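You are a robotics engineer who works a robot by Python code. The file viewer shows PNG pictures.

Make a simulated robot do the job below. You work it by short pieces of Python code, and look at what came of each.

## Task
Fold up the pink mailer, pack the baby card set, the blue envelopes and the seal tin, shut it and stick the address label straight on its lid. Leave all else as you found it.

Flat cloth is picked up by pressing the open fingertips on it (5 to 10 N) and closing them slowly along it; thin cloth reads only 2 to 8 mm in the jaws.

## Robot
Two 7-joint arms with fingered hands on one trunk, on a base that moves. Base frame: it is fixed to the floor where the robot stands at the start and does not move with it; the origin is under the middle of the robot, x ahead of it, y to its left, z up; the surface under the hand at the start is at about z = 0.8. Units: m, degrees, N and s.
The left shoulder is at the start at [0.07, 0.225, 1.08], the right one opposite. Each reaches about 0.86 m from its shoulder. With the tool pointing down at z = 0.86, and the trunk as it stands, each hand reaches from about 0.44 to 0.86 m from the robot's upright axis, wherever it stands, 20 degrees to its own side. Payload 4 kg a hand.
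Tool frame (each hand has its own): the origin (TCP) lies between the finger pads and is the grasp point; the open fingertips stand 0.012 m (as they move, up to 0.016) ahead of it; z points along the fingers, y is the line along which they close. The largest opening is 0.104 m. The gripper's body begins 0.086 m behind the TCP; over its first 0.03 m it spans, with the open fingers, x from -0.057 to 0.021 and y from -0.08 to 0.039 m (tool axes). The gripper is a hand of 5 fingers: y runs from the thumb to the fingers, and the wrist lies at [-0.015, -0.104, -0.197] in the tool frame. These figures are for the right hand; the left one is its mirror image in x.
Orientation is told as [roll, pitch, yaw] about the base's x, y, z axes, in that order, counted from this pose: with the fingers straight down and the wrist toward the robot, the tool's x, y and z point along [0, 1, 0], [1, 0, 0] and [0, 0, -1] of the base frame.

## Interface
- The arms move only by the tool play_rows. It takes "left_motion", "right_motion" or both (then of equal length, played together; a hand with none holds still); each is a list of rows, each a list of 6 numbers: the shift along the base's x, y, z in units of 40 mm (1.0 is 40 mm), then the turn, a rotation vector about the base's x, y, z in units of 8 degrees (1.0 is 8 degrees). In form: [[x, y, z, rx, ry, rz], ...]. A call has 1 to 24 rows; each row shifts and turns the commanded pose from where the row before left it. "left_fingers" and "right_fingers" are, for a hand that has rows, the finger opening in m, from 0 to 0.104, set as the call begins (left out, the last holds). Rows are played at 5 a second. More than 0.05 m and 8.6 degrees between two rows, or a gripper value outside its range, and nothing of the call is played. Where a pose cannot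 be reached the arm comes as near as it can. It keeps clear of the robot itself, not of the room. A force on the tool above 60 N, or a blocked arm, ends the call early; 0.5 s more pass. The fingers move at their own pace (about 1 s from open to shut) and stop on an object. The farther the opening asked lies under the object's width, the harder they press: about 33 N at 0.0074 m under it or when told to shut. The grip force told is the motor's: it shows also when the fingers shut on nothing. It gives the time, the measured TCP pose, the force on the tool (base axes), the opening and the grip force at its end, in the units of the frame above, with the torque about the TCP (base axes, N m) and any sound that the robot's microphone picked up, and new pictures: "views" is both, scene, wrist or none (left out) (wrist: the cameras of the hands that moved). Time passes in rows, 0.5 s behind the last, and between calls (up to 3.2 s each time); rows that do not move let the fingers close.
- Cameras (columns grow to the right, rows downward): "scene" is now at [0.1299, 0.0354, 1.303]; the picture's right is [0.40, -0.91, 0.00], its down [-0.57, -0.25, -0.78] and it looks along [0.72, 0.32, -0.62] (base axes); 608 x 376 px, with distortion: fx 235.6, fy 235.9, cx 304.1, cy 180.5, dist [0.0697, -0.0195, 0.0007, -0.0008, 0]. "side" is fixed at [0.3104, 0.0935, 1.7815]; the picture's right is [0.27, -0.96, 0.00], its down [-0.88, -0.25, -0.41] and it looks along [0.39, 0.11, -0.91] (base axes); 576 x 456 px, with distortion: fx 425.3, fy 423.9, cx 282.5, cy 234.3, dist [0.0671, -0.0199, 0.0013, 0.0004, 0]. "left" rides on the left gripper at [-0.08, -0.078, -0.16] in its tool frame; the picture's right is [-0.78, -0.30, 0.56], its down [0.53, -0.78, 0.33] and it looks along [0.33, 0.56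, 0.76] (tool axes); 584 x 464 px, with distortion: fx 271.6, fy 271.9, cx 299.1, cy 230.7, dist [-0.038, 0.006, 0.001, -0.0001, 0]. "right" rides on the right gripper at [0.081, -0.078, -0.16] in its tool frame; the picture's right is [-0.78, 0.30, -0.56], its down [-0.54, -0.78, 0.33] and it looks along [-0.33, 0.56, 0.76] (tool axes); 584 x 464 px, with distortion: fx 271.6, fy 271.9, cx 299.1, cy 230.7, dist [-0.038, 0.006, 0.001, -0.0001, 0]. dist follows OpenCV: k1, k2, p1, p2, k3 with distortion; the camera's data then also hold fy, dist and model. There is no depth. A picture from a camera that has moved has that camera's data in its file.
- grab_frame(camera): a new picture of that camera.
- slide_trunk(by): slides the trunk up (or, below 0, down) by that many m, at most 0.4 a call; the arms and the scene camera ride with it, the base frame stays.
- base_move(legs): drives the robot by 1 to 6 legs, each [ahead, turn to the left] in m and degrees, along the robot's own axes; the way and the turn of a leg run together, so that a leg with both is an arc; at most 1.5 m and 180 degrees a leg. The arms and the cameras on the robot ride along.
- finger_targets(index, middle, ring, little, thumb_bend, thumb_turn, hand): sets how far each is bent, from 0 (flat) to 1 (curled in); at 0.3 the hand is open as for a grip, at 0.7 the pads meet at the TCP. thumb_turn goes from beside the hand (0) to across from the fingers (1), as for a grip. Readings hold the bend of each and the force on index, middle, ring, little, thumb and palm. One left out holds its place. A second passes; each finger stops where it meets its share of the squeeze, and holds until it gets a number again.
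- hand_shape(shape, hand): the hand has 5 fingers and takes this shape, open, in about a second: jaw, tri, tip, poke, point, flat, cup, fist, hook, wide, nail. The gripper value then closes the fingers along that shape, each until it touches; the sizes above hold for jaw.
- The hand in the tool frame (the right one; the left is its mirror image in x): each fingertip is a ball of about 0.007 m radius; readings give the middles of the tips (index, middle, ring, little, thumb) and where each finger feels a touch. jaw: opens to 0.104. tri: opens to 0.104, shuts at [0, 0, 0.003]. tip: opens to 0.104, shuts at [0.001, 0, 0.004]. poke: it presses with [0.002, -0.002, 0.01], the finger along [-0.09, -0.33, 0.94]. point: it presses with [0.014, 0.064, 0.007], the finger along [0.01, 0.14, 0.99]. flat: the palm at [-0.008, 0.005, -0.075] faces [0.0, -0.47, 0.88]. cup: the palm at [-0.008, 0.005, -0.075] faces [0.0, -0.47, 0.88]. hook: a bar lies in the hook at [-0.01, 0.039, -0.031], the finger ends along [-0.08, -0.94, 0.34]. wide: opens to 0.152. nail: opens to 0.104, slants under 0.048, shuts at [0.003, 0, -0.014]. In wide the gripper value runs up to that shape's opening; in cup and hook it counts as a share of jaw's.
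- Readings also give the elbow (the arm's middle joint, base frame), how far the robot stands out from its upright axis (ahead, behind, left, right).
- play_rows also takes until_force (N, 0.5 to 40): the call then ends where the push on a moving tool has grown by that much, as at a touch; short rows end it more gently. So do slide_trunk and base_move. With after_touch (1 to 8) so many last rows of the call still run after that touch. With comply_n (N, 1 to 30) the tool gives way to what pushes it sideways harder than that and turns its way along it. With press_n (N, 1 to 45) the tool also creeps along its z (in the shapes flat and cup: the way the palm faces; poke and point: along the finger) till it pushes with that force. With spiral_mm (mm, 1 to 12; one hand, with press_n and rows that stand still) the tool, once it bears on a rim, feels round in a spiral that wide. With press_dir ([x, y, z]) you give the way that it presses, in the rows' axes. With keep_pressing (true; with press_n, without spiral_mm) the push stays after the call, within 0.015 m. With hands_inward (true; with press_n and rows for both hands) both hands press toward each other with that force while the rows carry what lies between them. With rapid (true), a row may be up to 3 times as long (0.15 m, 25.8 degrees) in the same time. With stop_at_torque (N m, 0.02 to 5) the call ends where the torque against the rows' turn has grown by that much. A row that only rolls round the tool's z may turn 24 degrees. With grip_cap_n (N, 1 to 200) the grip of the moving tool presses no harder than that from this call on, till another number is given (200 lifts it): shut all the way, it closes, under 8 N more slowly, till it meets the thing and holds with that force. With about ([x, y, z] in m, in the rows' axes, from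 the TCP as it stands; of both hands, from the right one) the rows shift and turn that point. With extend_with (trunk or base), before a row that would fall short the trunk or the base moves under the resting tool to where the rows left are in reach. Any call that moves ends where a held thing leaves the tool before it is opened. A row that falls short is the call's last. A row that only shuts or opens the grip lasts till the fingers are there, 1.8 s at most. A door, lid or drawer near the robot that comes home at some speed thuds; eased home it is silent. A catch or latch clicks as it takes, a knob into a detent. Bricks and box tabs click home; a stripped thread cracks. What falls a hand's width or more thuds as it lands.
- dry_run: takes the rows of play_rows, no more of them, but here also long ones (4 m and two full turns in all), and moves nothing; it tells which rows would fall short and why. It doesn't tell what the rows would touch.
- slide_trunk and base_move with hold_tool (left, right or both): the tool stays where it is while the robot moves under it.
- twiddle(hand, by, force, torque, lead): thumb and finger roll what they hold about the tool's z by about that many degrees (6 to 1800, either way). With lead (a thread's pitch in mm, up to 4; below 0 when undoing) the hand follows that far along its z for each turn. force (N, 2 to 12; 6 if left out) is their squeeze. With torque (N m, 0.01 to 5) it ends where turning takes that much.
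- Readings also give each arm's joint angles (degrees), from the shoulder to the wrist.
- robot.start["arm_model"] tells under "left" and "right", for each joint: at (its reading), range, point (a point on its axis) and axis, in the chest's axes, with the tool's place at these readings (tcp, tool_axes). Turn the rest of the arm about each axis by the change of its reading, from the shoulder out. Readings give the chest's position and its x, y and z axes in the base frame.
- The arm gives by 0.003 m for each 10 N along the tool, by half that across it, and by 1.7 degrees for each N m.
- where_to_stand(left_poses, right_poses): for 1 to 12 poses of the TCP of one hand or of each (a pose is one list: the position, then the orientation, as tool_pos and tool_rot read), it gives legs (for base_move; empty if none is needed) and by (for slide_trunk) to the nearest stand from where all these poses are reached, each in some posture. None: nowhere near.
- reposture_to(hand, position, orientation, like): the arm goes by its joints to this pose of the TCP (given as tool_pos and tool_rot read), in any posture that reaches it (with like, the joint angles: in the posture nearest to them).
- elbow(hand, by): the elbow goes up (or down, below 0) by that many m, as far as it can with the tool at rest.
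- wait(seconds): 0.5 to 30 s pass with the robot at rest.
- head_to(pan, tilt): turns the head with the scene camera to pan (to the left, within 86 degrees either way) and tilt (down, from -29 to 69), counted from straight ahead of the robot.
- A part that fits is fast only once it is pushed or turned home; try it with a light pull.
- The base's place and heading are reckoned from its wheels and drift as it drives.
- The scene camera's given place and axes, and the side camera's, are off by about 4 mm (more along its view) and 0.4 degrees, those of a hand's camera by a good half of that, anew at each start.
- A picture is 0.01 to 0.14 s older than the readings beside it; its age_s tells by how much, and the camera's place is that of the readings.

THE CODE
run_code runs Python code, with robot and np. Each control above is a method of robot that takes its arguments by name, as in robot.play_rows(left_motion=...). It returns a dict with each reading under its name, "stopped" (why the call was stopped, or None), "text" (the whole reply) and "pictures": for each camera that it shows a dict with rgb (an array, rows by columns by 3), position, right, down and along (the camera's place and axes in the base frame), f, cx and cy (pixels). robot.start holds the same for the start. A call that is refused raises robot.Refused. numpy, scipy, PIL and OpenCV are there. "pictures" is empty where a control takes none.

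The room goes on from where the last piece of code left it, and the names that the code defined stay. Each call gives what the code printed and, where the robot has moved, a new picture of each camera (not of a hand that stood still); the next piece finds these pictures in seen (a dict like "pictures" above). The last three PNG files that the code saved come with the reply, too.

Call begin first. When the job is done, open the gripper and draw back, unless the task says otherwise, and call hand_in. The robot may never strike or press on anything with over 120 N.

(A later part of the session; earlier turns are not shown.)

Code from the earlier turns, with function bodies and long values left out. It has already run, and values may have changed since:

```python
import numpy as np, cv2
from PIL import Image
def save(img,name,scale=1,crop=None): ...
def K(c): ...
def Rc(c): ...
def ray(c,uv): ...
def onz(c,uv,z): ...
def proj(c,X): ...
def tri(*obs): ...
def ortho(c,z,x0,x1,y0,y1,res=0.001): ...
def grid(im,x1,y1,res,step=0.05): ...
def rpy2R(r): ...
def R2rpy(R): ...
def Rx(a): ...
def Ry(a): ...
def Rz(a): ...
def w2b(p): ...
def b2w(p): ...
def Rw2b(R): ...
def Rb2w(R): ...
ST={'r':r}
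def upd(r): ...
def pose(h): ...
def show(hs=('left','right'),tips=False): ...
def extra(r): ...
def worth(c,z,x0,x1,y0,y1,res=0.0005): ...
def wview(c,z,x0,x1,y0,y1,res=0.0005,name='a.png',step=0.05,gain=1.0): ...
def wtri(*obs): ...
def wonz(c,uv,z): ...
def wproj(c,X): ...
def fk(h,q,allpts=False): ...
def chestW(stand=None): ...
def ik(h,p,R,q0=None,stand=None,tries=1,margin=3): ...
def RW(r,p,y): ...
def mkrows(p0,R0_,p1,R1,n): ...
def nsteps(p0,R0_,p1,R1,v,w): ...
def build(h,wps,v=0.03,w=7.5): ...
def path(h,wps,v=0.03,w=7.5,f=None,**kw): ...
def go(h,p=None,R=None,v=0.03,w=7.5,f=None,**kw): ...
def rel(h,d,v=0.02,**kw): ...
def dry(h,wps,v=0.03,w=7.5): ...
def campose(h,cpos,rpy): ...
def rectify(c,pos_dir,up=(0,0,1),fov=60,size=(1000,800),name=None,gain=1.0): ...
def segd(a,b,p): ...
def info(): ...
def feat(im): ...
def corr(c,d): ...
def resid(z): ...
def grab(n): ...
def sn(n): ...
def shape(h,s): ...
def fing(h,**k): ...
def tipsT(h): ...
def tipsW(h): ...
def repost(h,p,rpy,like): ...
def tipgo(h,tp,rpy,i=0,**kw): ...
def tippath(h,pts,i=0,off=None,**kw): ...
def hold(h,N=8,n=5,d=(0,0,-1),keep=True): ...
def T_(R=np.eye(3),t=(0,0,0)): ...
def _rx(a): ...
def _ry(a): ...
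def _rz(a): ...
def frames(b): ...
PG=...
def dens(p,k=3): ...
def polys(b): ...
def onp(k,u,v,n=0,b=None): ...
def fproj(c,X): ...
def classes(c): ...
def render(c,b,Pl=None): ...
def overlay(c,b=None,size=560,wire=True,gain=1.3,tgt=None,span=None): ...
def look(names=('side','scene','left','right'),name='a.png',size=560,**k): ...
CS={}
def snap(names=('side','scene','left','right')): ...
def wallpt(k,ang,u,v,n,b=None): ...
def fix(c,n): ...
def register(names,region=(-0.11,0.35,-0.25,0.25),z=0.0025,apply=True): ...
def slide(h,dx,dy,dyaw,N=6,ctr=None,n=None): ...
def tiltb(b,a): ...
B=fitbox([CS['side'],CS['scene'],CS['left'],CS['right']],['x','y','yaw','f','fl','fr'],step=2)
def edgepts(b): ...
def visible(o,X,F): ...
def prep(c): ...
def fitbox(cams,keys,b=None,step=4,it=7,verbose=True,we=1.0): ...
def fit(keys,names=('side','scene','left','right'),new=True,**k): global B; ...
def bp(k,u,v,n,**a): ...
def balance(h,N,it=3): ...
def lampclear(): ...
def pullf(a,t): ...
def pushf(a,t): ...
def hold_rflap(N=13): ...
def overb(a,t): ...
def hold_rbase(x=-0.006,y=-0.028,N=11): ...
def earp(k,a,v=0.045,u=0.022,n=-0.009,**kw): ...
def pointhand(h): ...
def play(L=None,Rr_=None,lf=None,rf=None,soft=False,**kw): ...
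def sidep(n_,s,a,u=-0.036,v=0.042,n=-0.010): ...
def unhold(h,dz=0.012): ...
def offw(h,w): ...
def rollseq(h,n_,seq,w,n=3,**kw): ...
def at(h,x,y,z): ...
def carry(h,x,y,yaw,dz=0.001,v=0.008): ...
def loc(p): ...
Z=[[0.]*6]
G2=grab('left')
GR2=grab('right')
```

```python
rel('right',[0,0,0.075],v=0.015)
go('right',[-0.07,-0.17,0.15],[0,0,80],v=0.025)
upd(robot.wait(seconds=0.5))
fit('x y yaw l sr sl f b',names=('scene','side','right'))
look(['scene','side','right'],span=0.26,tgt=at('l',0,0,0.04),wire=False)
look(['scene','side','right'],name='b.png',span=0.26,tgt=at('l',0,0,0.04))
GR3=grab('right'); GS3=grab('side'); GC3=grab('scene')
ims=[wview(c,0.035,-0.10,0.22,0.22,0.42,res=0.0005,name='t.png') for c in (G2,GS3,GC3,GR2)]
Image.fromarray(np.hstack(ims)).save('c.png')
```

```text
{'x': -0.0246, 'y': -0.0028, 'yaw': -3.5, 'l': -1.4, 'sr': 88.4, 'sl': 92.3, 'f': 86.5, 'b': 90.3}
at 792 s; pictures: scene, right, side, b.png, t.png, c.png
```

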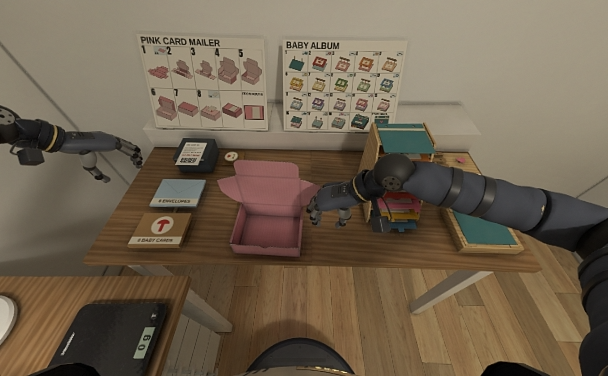

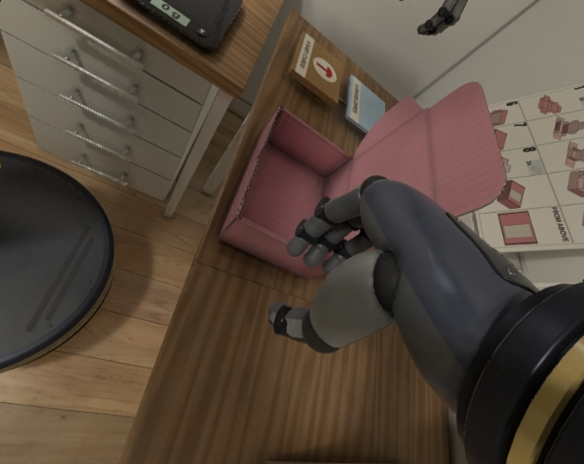

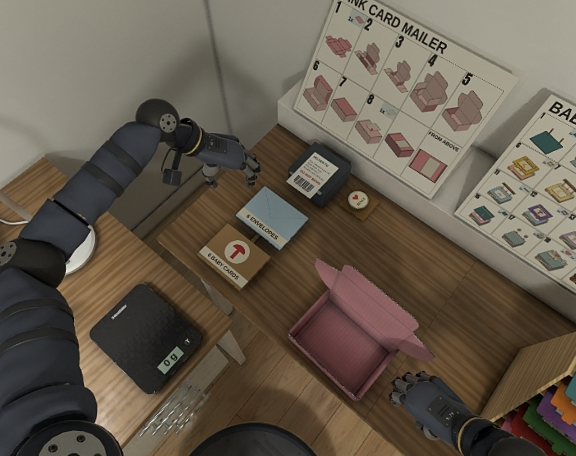

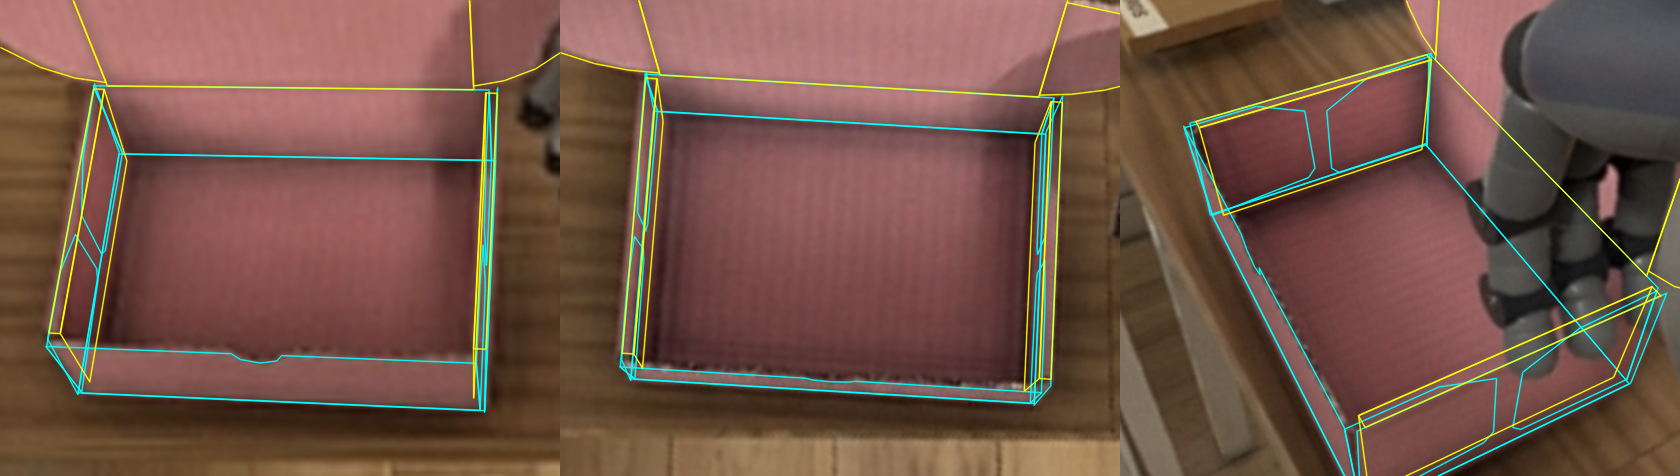

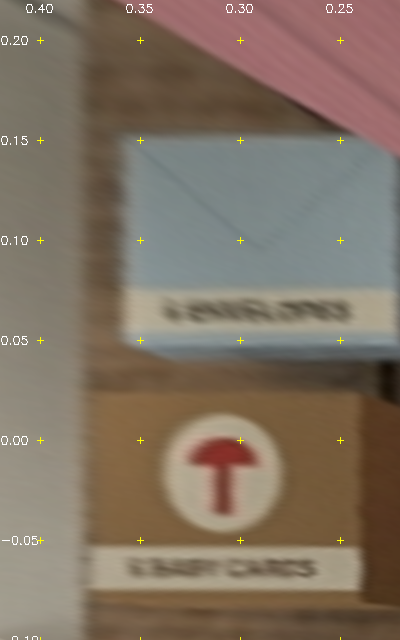

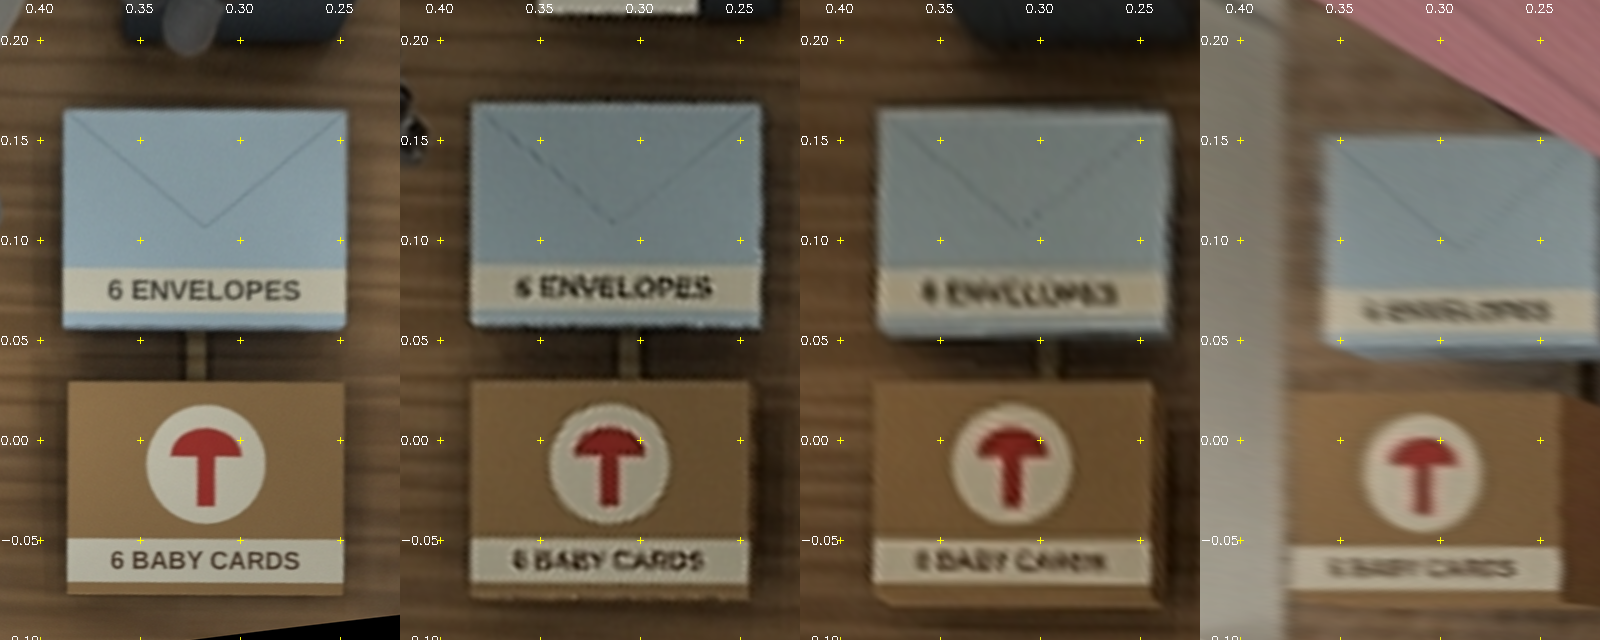

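```python
B.update(sr=90,sl=90,f=88,b=90)
fit('x y yaw l',names=('scene','side','right'))
print({k:np.round([loc(onp(k,0,0,0))],4).tolist() for k in ['f','b','sl','sr','il','ir','l']})
def o2w(c,col,row,z=0.035): return (c,wproj(c,np.array([[0.22-row*0.0005,0.42-col*0.0005,z]]))[0])
print(wtri(o2w(G2,206,464),o2w(GS3,210,463),o2w(GC3,212,464),o2w(GR2,223,473)))
print(wtri(o2w(G2,206,227),o2w(GS3,213,223),o2w(GC3,224,230),o2w(GR2,258,247)))
go('left',[-0.032,0.3165,0.10],[0,0,-90],f=0.152)
upd(robot.wait(seconds=1))
show(['left'],tips=True); print(tipsT('left').round(4)); print(lampclear())
snap()
rectify(CS['scene'],[-0.03,0.32,0.09],fov=32,size=(700,560),name='a.png',gain=1.4)
rectify(CS['right'],[-0.03,0.32,0.09],fov=32,size=(700,560),name='b.png',gain=1.4);
```

```text
{'x': -0.0253, 'y': -0.0037, 'yaw': -2.9, 'l': -1.4}
{'f': [[-0.0662, 0.0, 0.0]], 'b': [[0.0662, -0.0, 0.0]], 'sl': [[0.0, 0.096, 0.0]], 'sr': [[0.0, -0.096, 0.0]], 'il': [[0.0, 0.0908, 0.064]], 'ir': [[-0.0, -0.0908, 0.064]], 'l': [[0.0662, -0.0, 0.0638]]}
(array([-0.0121,  0.316 ,  0.0328]), [0.0006, 0.0011, 0.0014, 0.0027])
(array([0.1104, 0.3153, 0.0269]), [0.0002, 0.0013, 0.002, 0.002])
left p [-0.0331  0.3192  0.1018] rpy [  0.3   0.1 -90.2] F [-0.3  0.1 -0.3] w 0.1514 g 0.2 wide ff [0.1, 0.0, 0.0, 0.0, 0.0, 0.1] q [31.2, 62.4, -35.0, 75.5, 104.6, -83.9, -92.7]
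   tips [[-0.0392, 0.236, 0.1154], [-0.0223, 0.2357, 0.1142], [-0.0062, 0.2351, 0.1184], [0.0115, 0.2433, 0.1375], [-0.0335, 0.4032, 0.1159]]
  >> left_mean force: [-0.06, 0.1, -0.23]
  >> right_mean force: [-0.04, -0.23, 0.05]
[[-0.0058  0.0832 -0.0138]
 [ 0.0111  0.0835 -0.0125]
 [ 0.0272  0.084  -0.0166]
 [ 0.045   0.0757 -0.0356]
 [-0.0005 -0.084  -0.014 ]]
0.209
at 795 s; pictures: scene, left, side, a.png, b.png
```

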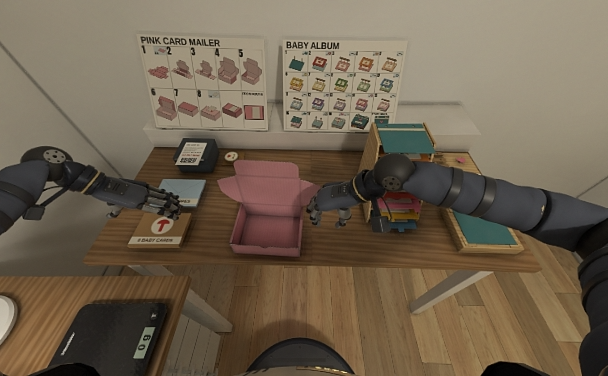

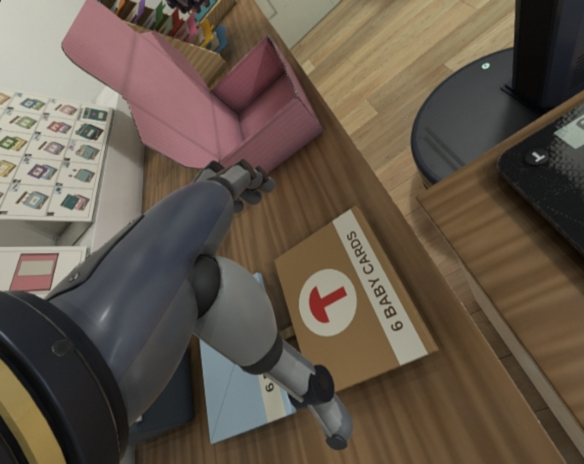

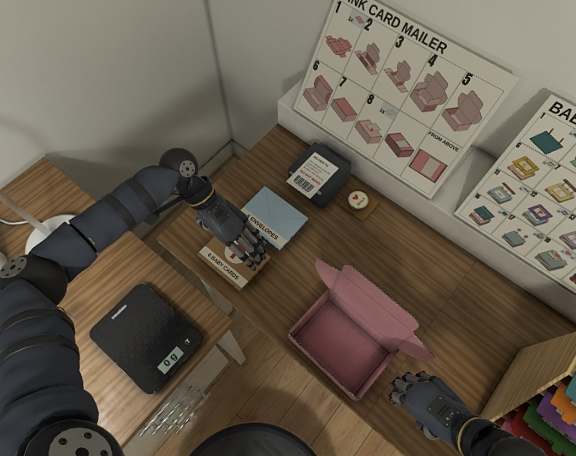

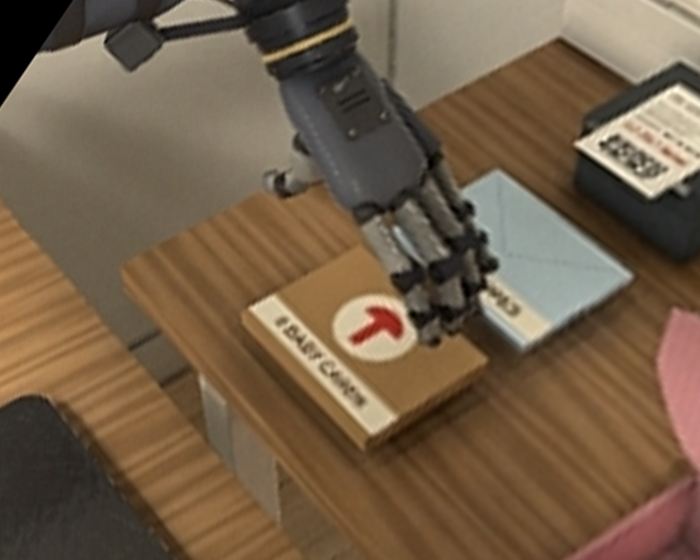

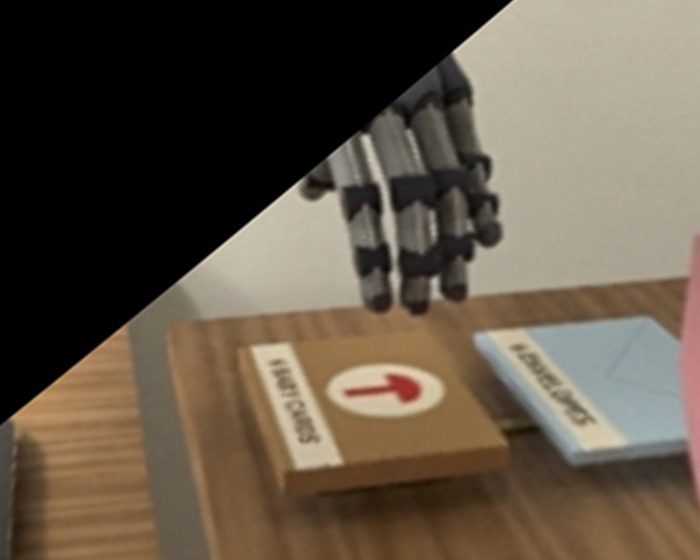

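```python
go('left',[-0.031,0.316,0.045],[0,0,-90.2],v=0.012)
go('left',[-0.031,0.316,0.0175],[0,0,-90.2],v=0.004,until_force=2.5)
show(['left'],tips=True)
snap()
a=wview(CS['left'],0.0328,-0.10,0.06,0.21,0.42,res=0.0004,name='a.png',gain=1.2)
rectify(CS['right'],[-0.03,0.30,0.04],fov=28,size=(700,500),name='b.png',gain=1.4);
```

```text
left p [-0.0298  0.3171  0.0191] rpy [ -0.4   0.1 -90.1] F [ 1.2 -0.4  0.2] w 0.1514 g 0.0 wide ff [0.0, 0.1, 0.0, 0.0, 0.0, 0.0] q [29.7, 54.2, -37.1, 63.8, 100.4, -80.5, -101.1]
   tips [[-0.0356, 0.2339, 0.0328], [-0.0187, 0.2336, 0.0314], [-0.0026, 0.233, 0.0354], [0.0153, 0.2413, 0.0543], [-0.0302, 0.4011, 0.0332]]
  >> left joints allow a turn about the tool's z of: [90.0, -60.0]
at 798 s; pictures: scene, left, side, a.png, b.png
```

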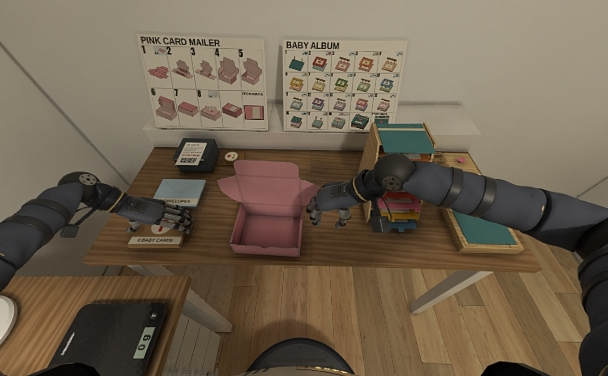

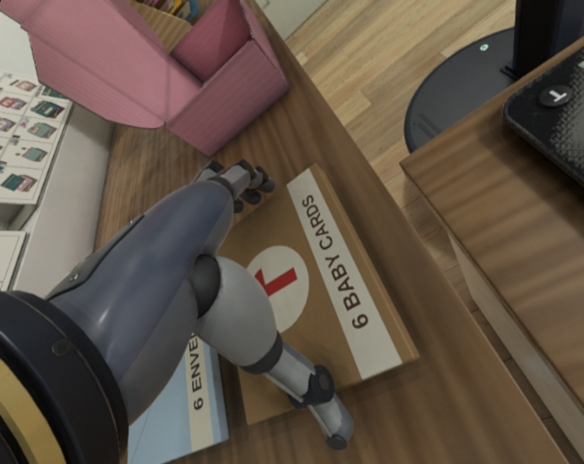

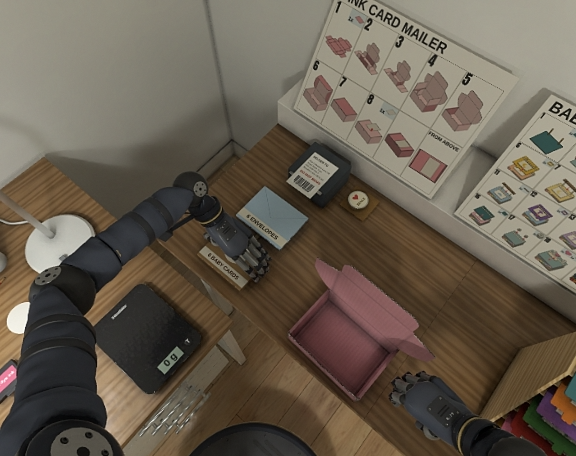

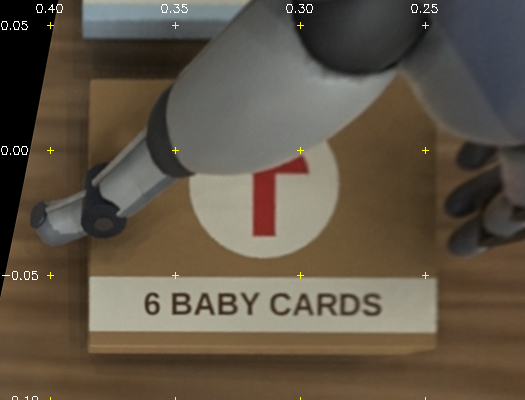

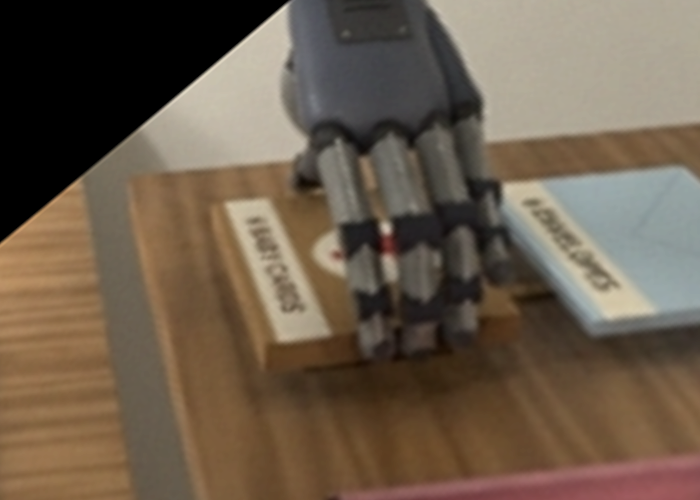

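```python
go('left',[-0.030,0.3152,0.018],[0,0,-90.2],v=0.002)
r=play(L=Z*7,lf=0.12,grip_cap_n=6,soft=True); show(['left'],tips=True); print(tipsT('left').round(4))
snap()
rectify(CS['left'],[-0.03,0.36,0.03],up=(0,0,1),fov=60,size=(700,500),name='a.png',gain=1.2)
rectify(CS['right'],[-0.03,0.30,0.04],fov=28,size=(700,500),name='b.png',gain=1.4);
```

```text
left p [-0.0302  0.3129  0.0189] rpy [  0.1   0.4 -90.7] F [-0.  -0.2  4.5] w 0.1403 g 5.0 wide ff [2.7, 0.0, 0.5, 0.0, 4.9, 0.0] q [29.3, 54.4, -37.1, 64.8, 100.0, -79.9, -101.0]
   tips [[-0.0371, 0.2385, 0.0251], [-0.0199, 0.2389, 0.0254], [-0.0042, 0.2393, 0.0265], [0.0109, 0.2462, 0.0441], [-0.0298, 0.3953, 0.0324]]
  >> left_mean force: [0.18, 0.39, 3.1]
  >> left_touch: [[-0.0061, 0.0663, -0.0142], -, [0.0273, 0.0669, -0.0117], -, [-0.0004, -0.073, -0.0138]]
  >> right_mean force: [-0.25, 0.05, 0.18]
  >> left joints allow a turn about the tool's z of: [90.0, -60.0]
[[-0.0061  0.0744 -0.0067]
 [ 0.0111  0.0738 -0.007 ]
 [ 0.0268  0.0732 -0.0081]
 [ 0.0419  0.066  -0.0256]
 [-0.0005 -0.0825 -0.0129]]
at 801 s; pictures: scene, left, side, a.png, b.png
```

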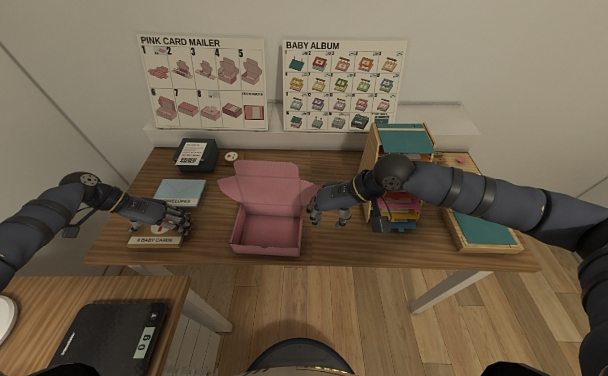

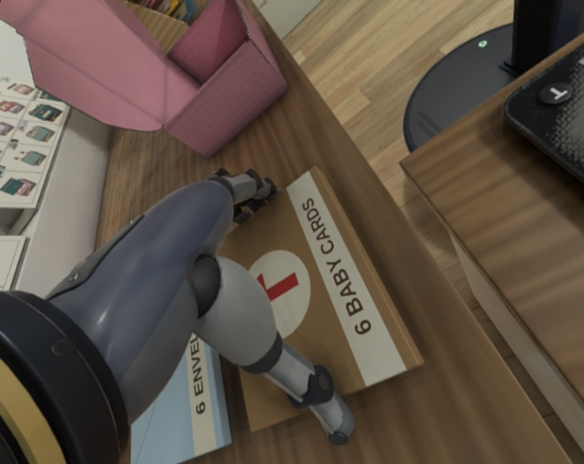

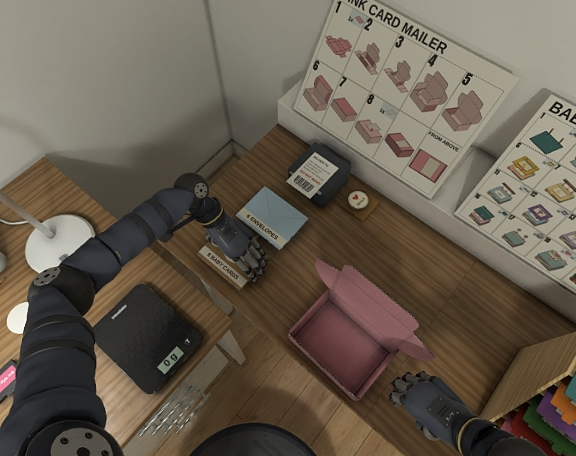

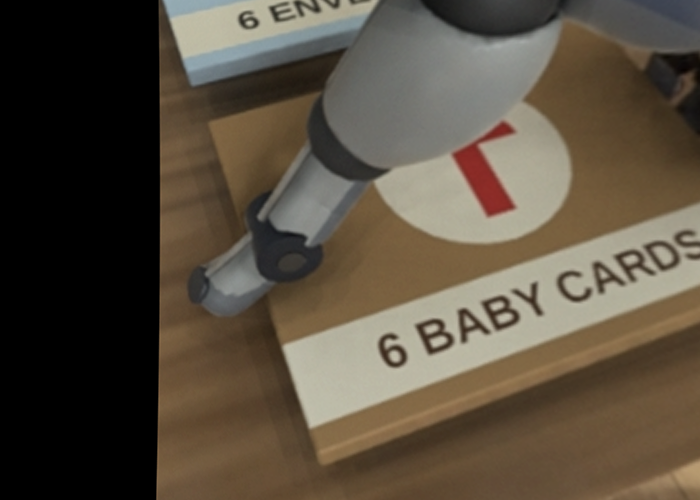

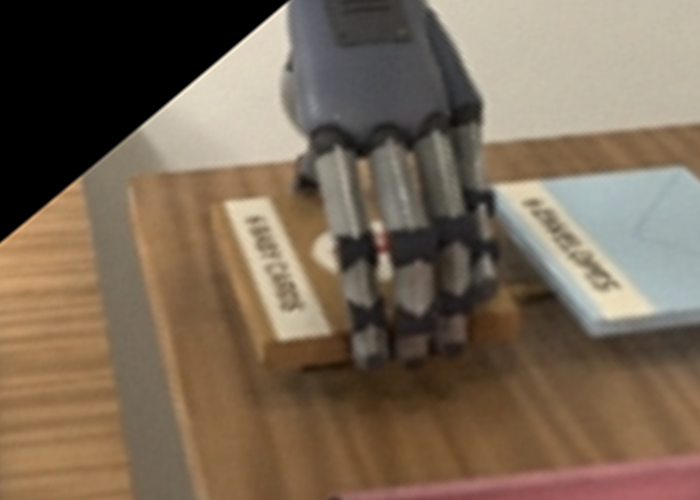

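```python
c=CS['left']; p,R=pose('left')
def onplane(c,uv,p0,n):
    o=b2w(c['position']); d=wonz(c,uv,-1.0)-o
    t=((p0-o)@n)/(d@n); return o+t*d
save(c['rgb'],'a.png',scale=5,crop=(240,310,380,460))
for nm,uv,xt in [('ip',(323.5,387),-0.009),('tip',(340,431),0.0),('mcp',(262,355),-0.004)]:
    X=onplane(c,np.array(uv,float),p+R@np.array([xt,0,0]),R[:,0]); print(nm,(R.T@(X-p)).round(4))
print(ST['r']['left_bend'])
```

```text
ip [-0.009  -0.0675 -0.0301]
tip [ 0.     -0.0864 -0.012 ]
mcp [-0.004  -0.0507 -0.0617]
[0.21, 0.22, 0.21, 0.17, 0.0, 1.0]
at 801 s; pictures: a.png
```

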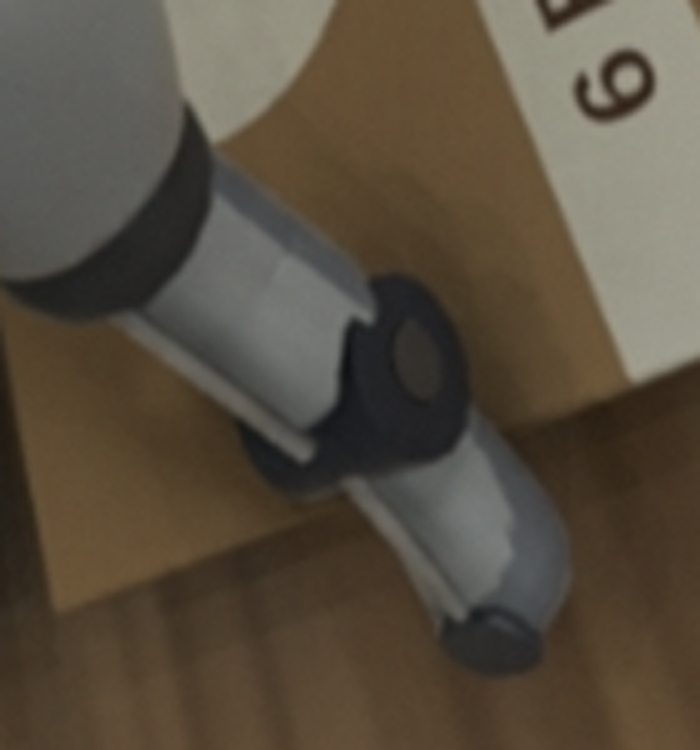

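```python
r=play(L=Z*4,lf=0.152,soft=True)
go('left',[-0.030,0.3185,0.0175],[0,0,-90.2],v=0.002)
r=play(L=Z*3,soft=True); show(['left'])
r=play(L=Z*7,lf=0.12,grip_cap_n=7,soft=True); show(['left'],tips=True); print(tipsT('left').round(4),ST['r']['left_bend'])
r=rel('left',[0,0,0.008],v=0.002,soft=True)
upd(robot.wait(seconds=1.5))
show(['left'],tips=True); print(tipsT('left').round(4),ST['r']['left_bend'])
snap()
rectify(CS['left'],[-0.03,0.34,0.03],up=(0,0,1),fov=65,size=(700,500),name='a.png',gain=1.2)
rectify(CS['right'],[-0.03,0.30,0.04],fov=28,size=(700,500),name='b.png',gain=1.4);
```

```text
left p [-0.0305  0.3181  0.0169] rpy [  0.2  -0.4 -90.5] F [-0.7 -0.3  1. ] w 0.15 g 0.1 wide ff [0.0, 0.1, 0.0, 0.0, 0.0, 0.1] q [30.2, 54.8, -38.8, 63.4, 102.0, -79.7, -102.5]
  >> left_mean force: [0.14, -0.17, -0.07]
  >> right_mean force: [0.13, -0.01, 0.0]
  >> left joints allow a turn about the tool's z of: [90.0, -60.0]
left p [-0.0295  0.3169  0.0189] rpy [  0.    0.  -90.3] F [-0.6 -0.6  3.9] w 0.1424 g 4.5 wide ff [3.4, 0.2, 1.2, 0.0, 4.9, 0.0] q [30.3, 55.0, -38.8, 63.8, 101.8, -79.6, -101.6]
   tips [[-0.0357, 0.2415, 0.0269], [-0.0184, 0.2424, 0.0263], [-0.0029, 0.2438, 0.0276], [0.013, 0.2499, 0.0448], [-0.0292, 0.3976, 0.0327]]
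  >> left_mean force: [-0.6, -0.89, 3.68]
  >> left_touch: [[-0.0076, 0.0688, -0.0146], -, [0.028, 0.068, -0.0117], -, [0.0012, -0.0717, -0.012]]
  >> right_mean force: [0.03, -0.02, -0.1]
  >> left joints allow a turn about the tool's z of: [90.0, -60.0]
[[-0.0058  0.0754 -0.008 ]
 [ 0.0115  0.0745 -0.0074]
 [ 0.027   0.073  -0.0087]
 [ 0.0428  0.0668 -0.0259]
 [ 0.     -0.0807 -0.0138]] [0.21, 0.21, 0.2, 0.17, 0.0, 1.0]
left p [-0.0313  0.3193  0.0242] rpy [ -0.1  -0.2 -90. ] F [-0.2  0.1  2.5] w 0.1382 g 5.2 wide ff [2.8, 0.1, 0.0, 0.0, 2.5, 0.0] q [30.2, 55.7, -38.5, 64.9, 102.1, -80.0, -100.8]
   tips [[-0.0372, 0.2472, 0.0305], [-0.0198, 0.2455, 0.0286], [-0.0037, 0.2463, 0.0333], [0.0124, 0.2551, 0.0492], [-0.0313, 0.3973, 0.0336]]
  >> left_mean force: [-0.25, -0.24, 1.08]
  >> left_touch: [[-0.0056, 0.0662, -0.0106], -, -, -, [0.0002, -0.0741, -0.0052]]
  >> right_mean force: [0.11, 0.1, 0.03]
[[-0.006   0.0721 -0.006 ]
 [ 0.0114  0.0738 -0.0042]
 [ 0.0275  0.073  -0.0089]
 [ 0.0436  0.0643 -0.0249]
 [ 0.     -0.078  -0.0097]] [0.22, 0.22, 0.21, 0.19, 0.0, 1.0]
at 809 s; pictures: scene, left, side, a.png, b.png
```

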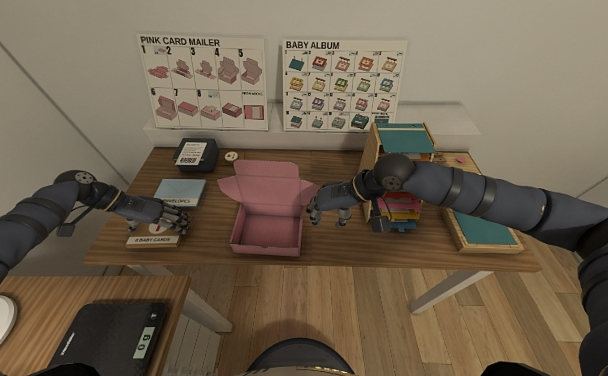

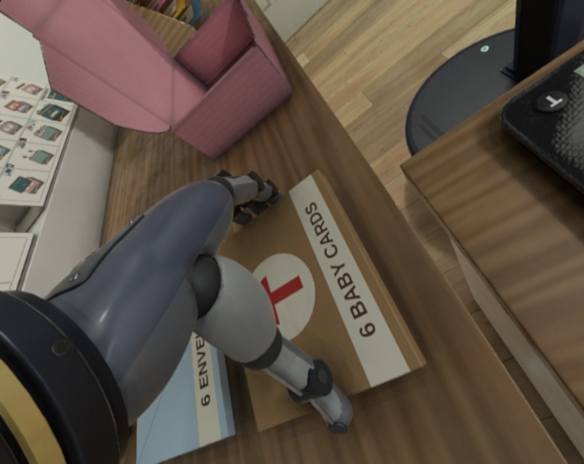

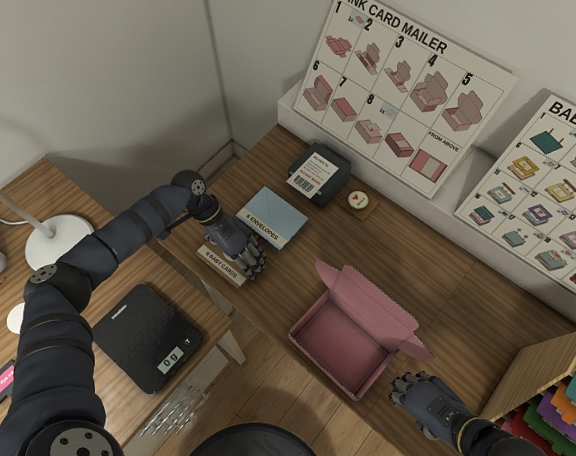

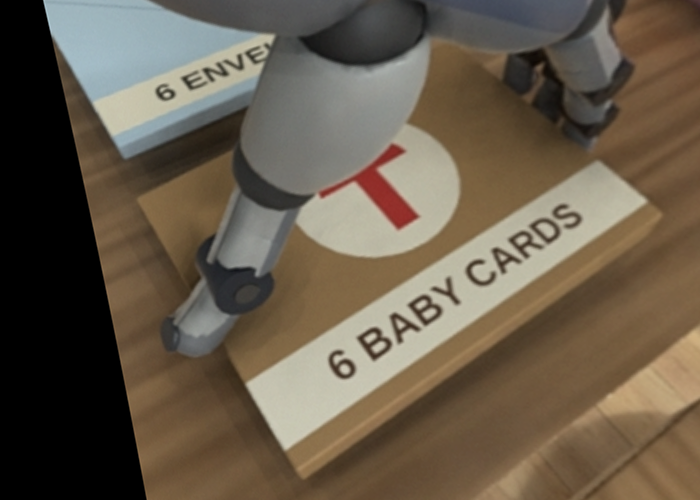

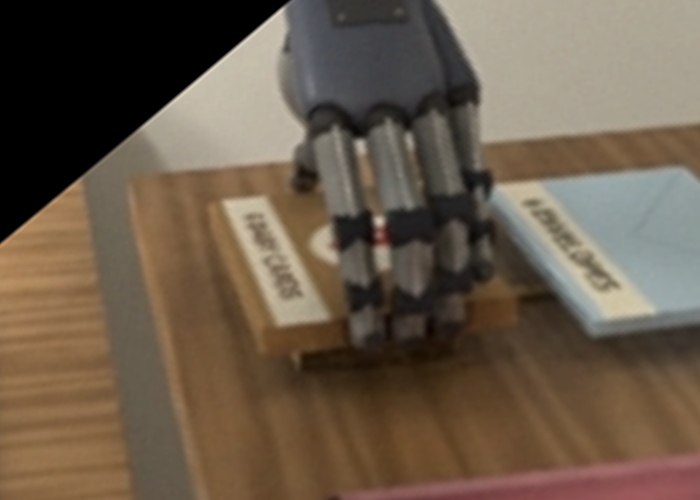

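```python
rel('left',[0,0,-0.005],v=0.002,soft=True)
r=play(L=Z*5,lf=0.152,soft=True); show(['left'])
rel('left',[0,0,0.07],v=0.012)
go('left',[-0.02,0.33,0.14],[0,0,-50],f=0.135)
upd(robot.wait(seconds=0.5))
snap()
ims=[wview(CS[n],0.0328,-0.10,0.2,0.22,0.42,res=0.0005,name='a.png') for n in ('left','side')]
Image.fromarray(np.hstack(ims)).save('a.png')
print(PG['dl'],PG['t'],PG['l'],PG['f'])
```

```text
left p [-0.0306  0.3177  0.025 ] rpy [  0.1   0.7 -90.1] F [ 0.   0.2 -0.2] w 0.1513 g 0.0 wide ff [0.0, 0.1, 0.0, 0.0, 0.0, 0.0] q [30.0, 55.9, -38.5, 65.7, 101.4, -79.5, -100.1]
  >> left_mean force: [0.01, -0.13, 0.57]
  >> right_mean force: [0.0, -0.1, 0.12]
  >> left joints allow a turn about the tool's z of: [90.0, -60.0]
[(0.003, 0), (0.008, 0.014), (0.018, 0.028), (0.036, 0.043), (0.058, 0.056), (0.106, 0.056), (0.126, 0)] [(0, -0.083), (0, 0.083), (0.042, 0.083), (0.054, 0.078), (0.0595, 0.066), (0.0595, -0.066), (0.054, -0.078), (0.042, -0.083)] [(0, -0.087), (0, 0.087), (0.1305, 0.087), (0.1305, -0.087)] [(0, -0.094), (0, 0.094), (-0.063, 0.094), (-0.063, 0.011), (-0.056, 0.008), (-0.0525, 0), (-0.056, -0.008), (-0.063, -0.011), (-0.063, -0.094)]
at 817 s; pictures: scene, left, side, a.png
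```

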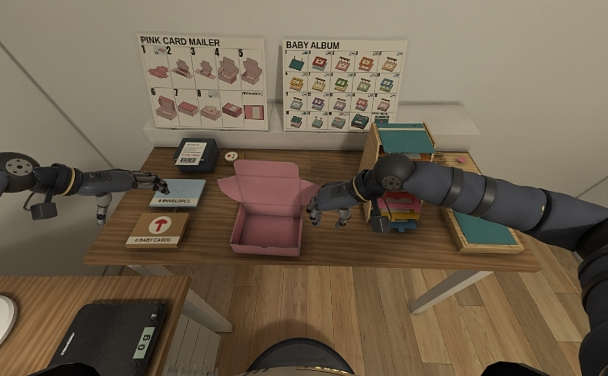

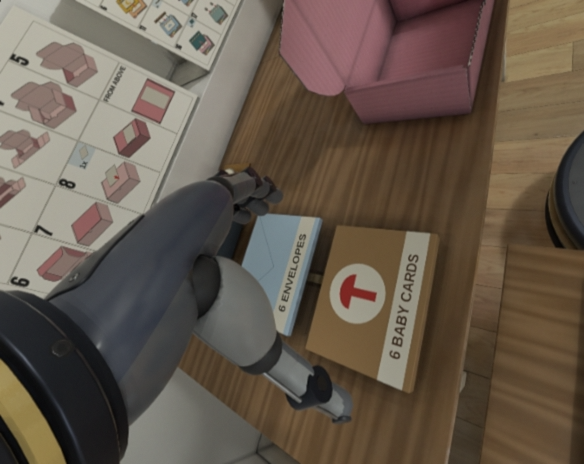

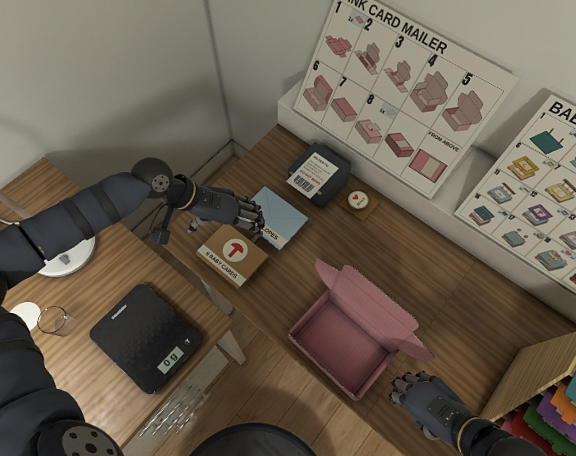

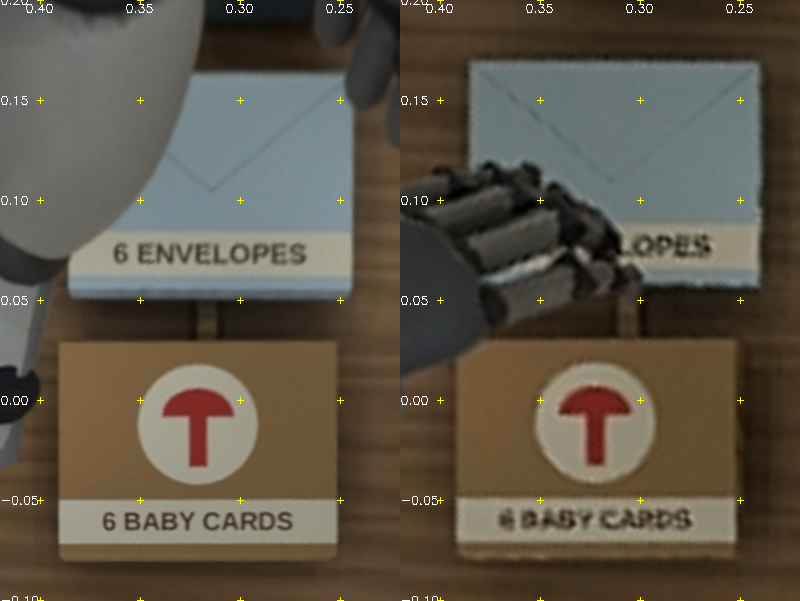

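```python
yw=B['yaw']
shape('right','wide')
p=at('r',-0.012,-0.012,0.0)
go('right',[p[0]-0.005,p[1],0.10],[0,-1.0,85+yw],f=0.09)
go('right',[p[0],p[1],0.024],[0,-1.0,85+yw],v=0.012,until_force=3)
rel('right',[0,0,-0.02],v=0.002,until_force=3); hold('right',8); balance('right',8)
shape('left','jaw')
go('left',[-0.06,0.16,0.20],[0,-30,-40],f=0.012)
upd(robot.wait(seconds=0.6))
tippath('left',[(bp('l',0.118,0.055,0.03),[0,-35,-35])],i=1,v=0.02)
show(['left','right'],tips=True)
fit('x y yaw l',names=('scene','side','left'))
look(['scene','side','left'],span=0.36)
```

```text
bal [0.0, 4.0, 0.0, 0.0, 4.6, 0.0] [-0.  -1.3 82.1]
left p [-0.0021  0.0468  0.183 ] rpy [  0.  -34.9 -35.2] F [ 0.7 -0.   0.4] w 0.0124 g 0.1 jaw ff [0.0, 0.0, 0.0, 0.0, 0.1, 0.1] q [-3.4, 33.7, -11.3, 125.4, 44.7, -38.9, -10.1]
   tips [[0.0055, 0.0339, 0.1865], [0.0151, 0.0479, 0.1873], [0.023, 0.0625, 0.1915], [0.0271, 0.0779, 0.2023], [-0.01, 0.0528, 0.1732]]
right p [-0.0375 -0.0117  0.0133] rpy [ 0.2 -1.1 82.1] F [ 0.  -1.5  7.4] w 0.0889 g 2.8 wide ff [0.0, 3.6, 0.0, 0.1, 4.0, 0.0] q [51.8, 16.6, -84.8, 83.0, 66.8, -43.3, -19.9]
   tips [[-0.037, 0.0397, 0.0101], [-0.0199, 0.0381, 0.01], [-0.0034, 0.0373, 0.014], [0.0105, 0.0309, 0.0293], [-0.0443, -0.0638, 0.0099]]
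  >> right_still pressing with: 8
  >> right_touch: [-, [-0.0101, 0.0527, 0.0122], -, -, [0.0022, -0.0576, 0.0095]]
  >> left joints allow a turn about the tool's z of: [280.0, -50.0]
{'x': -0.0247, 'y': -0.0047, 'yaw': -3.3, 'l': -0.9}
at 834 s; pictures: scene, right, left, side, a.png
```

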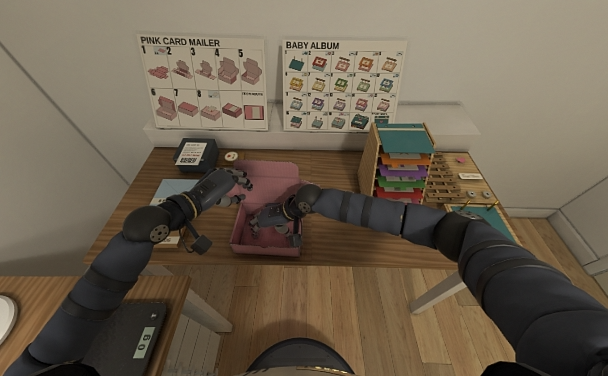

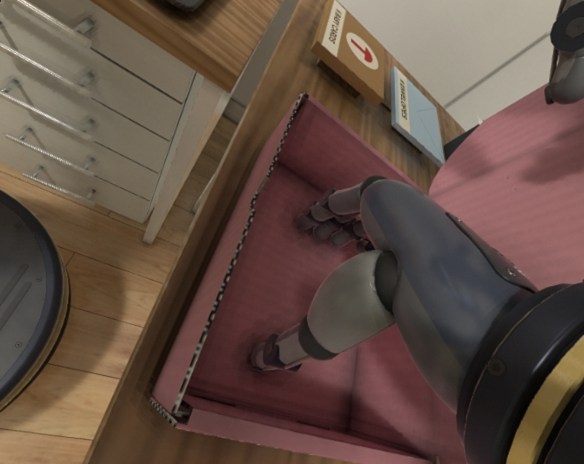

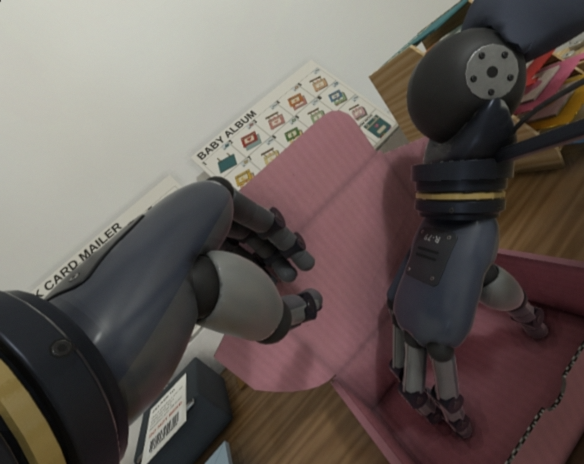

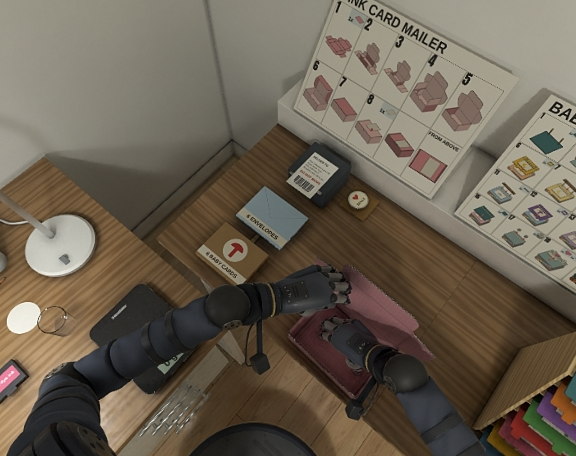

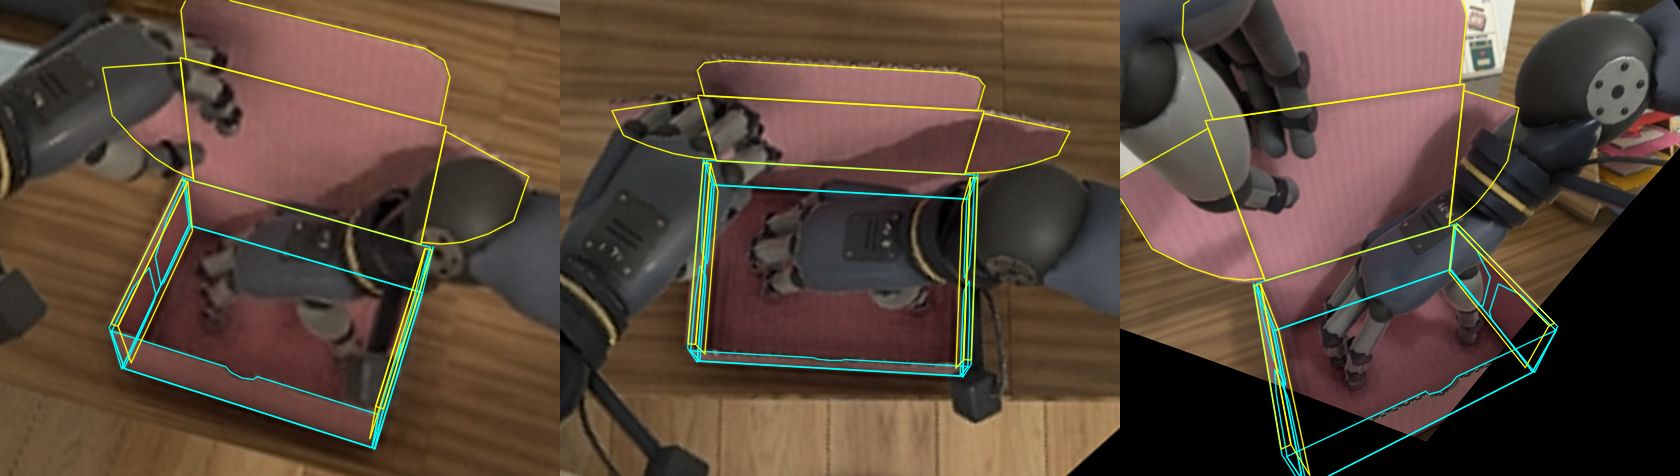

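```python
pts=[(bp('l',0.118,0.055,n,l=a),[0,pt,-30],3) for a,pt,n in [(-5,-35,0.02),(-17,-32,0.016),(-29,-28,0.013),(-40,-24,0.012),(-48,-22,0.012)]]
tippath('left',pts,i=1)
upd(robot.wait(seconds=2))
show(['left','right'])
B['l']=-48
fit('x y yaw l t',names=('scene','side','left'))
look(['scene','side','left'],span=0.36)
go('left',[-0.01,0.10,0.22],[0,-20,-25],v=0.025)
B['l']=-24;B['t']=0
fit('x y yaw l t',names=('scene','side','left'))
look(['scene','side','left'],span=0.36,name='b.png')
```

```text
left p [0.107  0.0427 0.151 ] rpy [  0.1 -22.1 -30. ] F [-0.5 -0.2  0.4] w 0.0121 g 0.1 jaw ff [0.1, 0.0, 0.6, 0.1, 0.1, 0.1] q [19.2, 23.4, -19.0, 103.9, 35.9, -54.2, -6.3]
right p [-0.0374 -0.0116  0.0133] rpy [ 0.2 -1.2 82.1] F [-0.1  0.2  7.7] w 0.0897 g 0.3 wide ff [0.0, 2.4, 0.0, 0.0, 5.1, 0.0] q [51.8, 16.6, -84.8, 83.0, 66.8, -43.2, -19.9]
  >> left_mean force: [-0.45, 0.24, 0.61]
  >> left_touch: [-, -, [0.0307, 0.0121, 0.0084], -, -]
  >> right_mean force: [0.24, 0.3, 7.51]
  >> right_still pressing with: 8
  >> right_touch: [-, [-0.0095, 0.0539, 0.0125], -, -, [0.0021, -0.0583, 0.0098]]
{'x': -0.0209, 'y': -0.004, 'yaw': -3.6, 'l': -47.6, 't': 3.6}
{'x': -0.0225, 'y': -0.0041, 'yaw': -3.6, 'l': -29.8, 't': 1.3}
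at 841 s; pictures: scene, left, side, a.png, b.png
```

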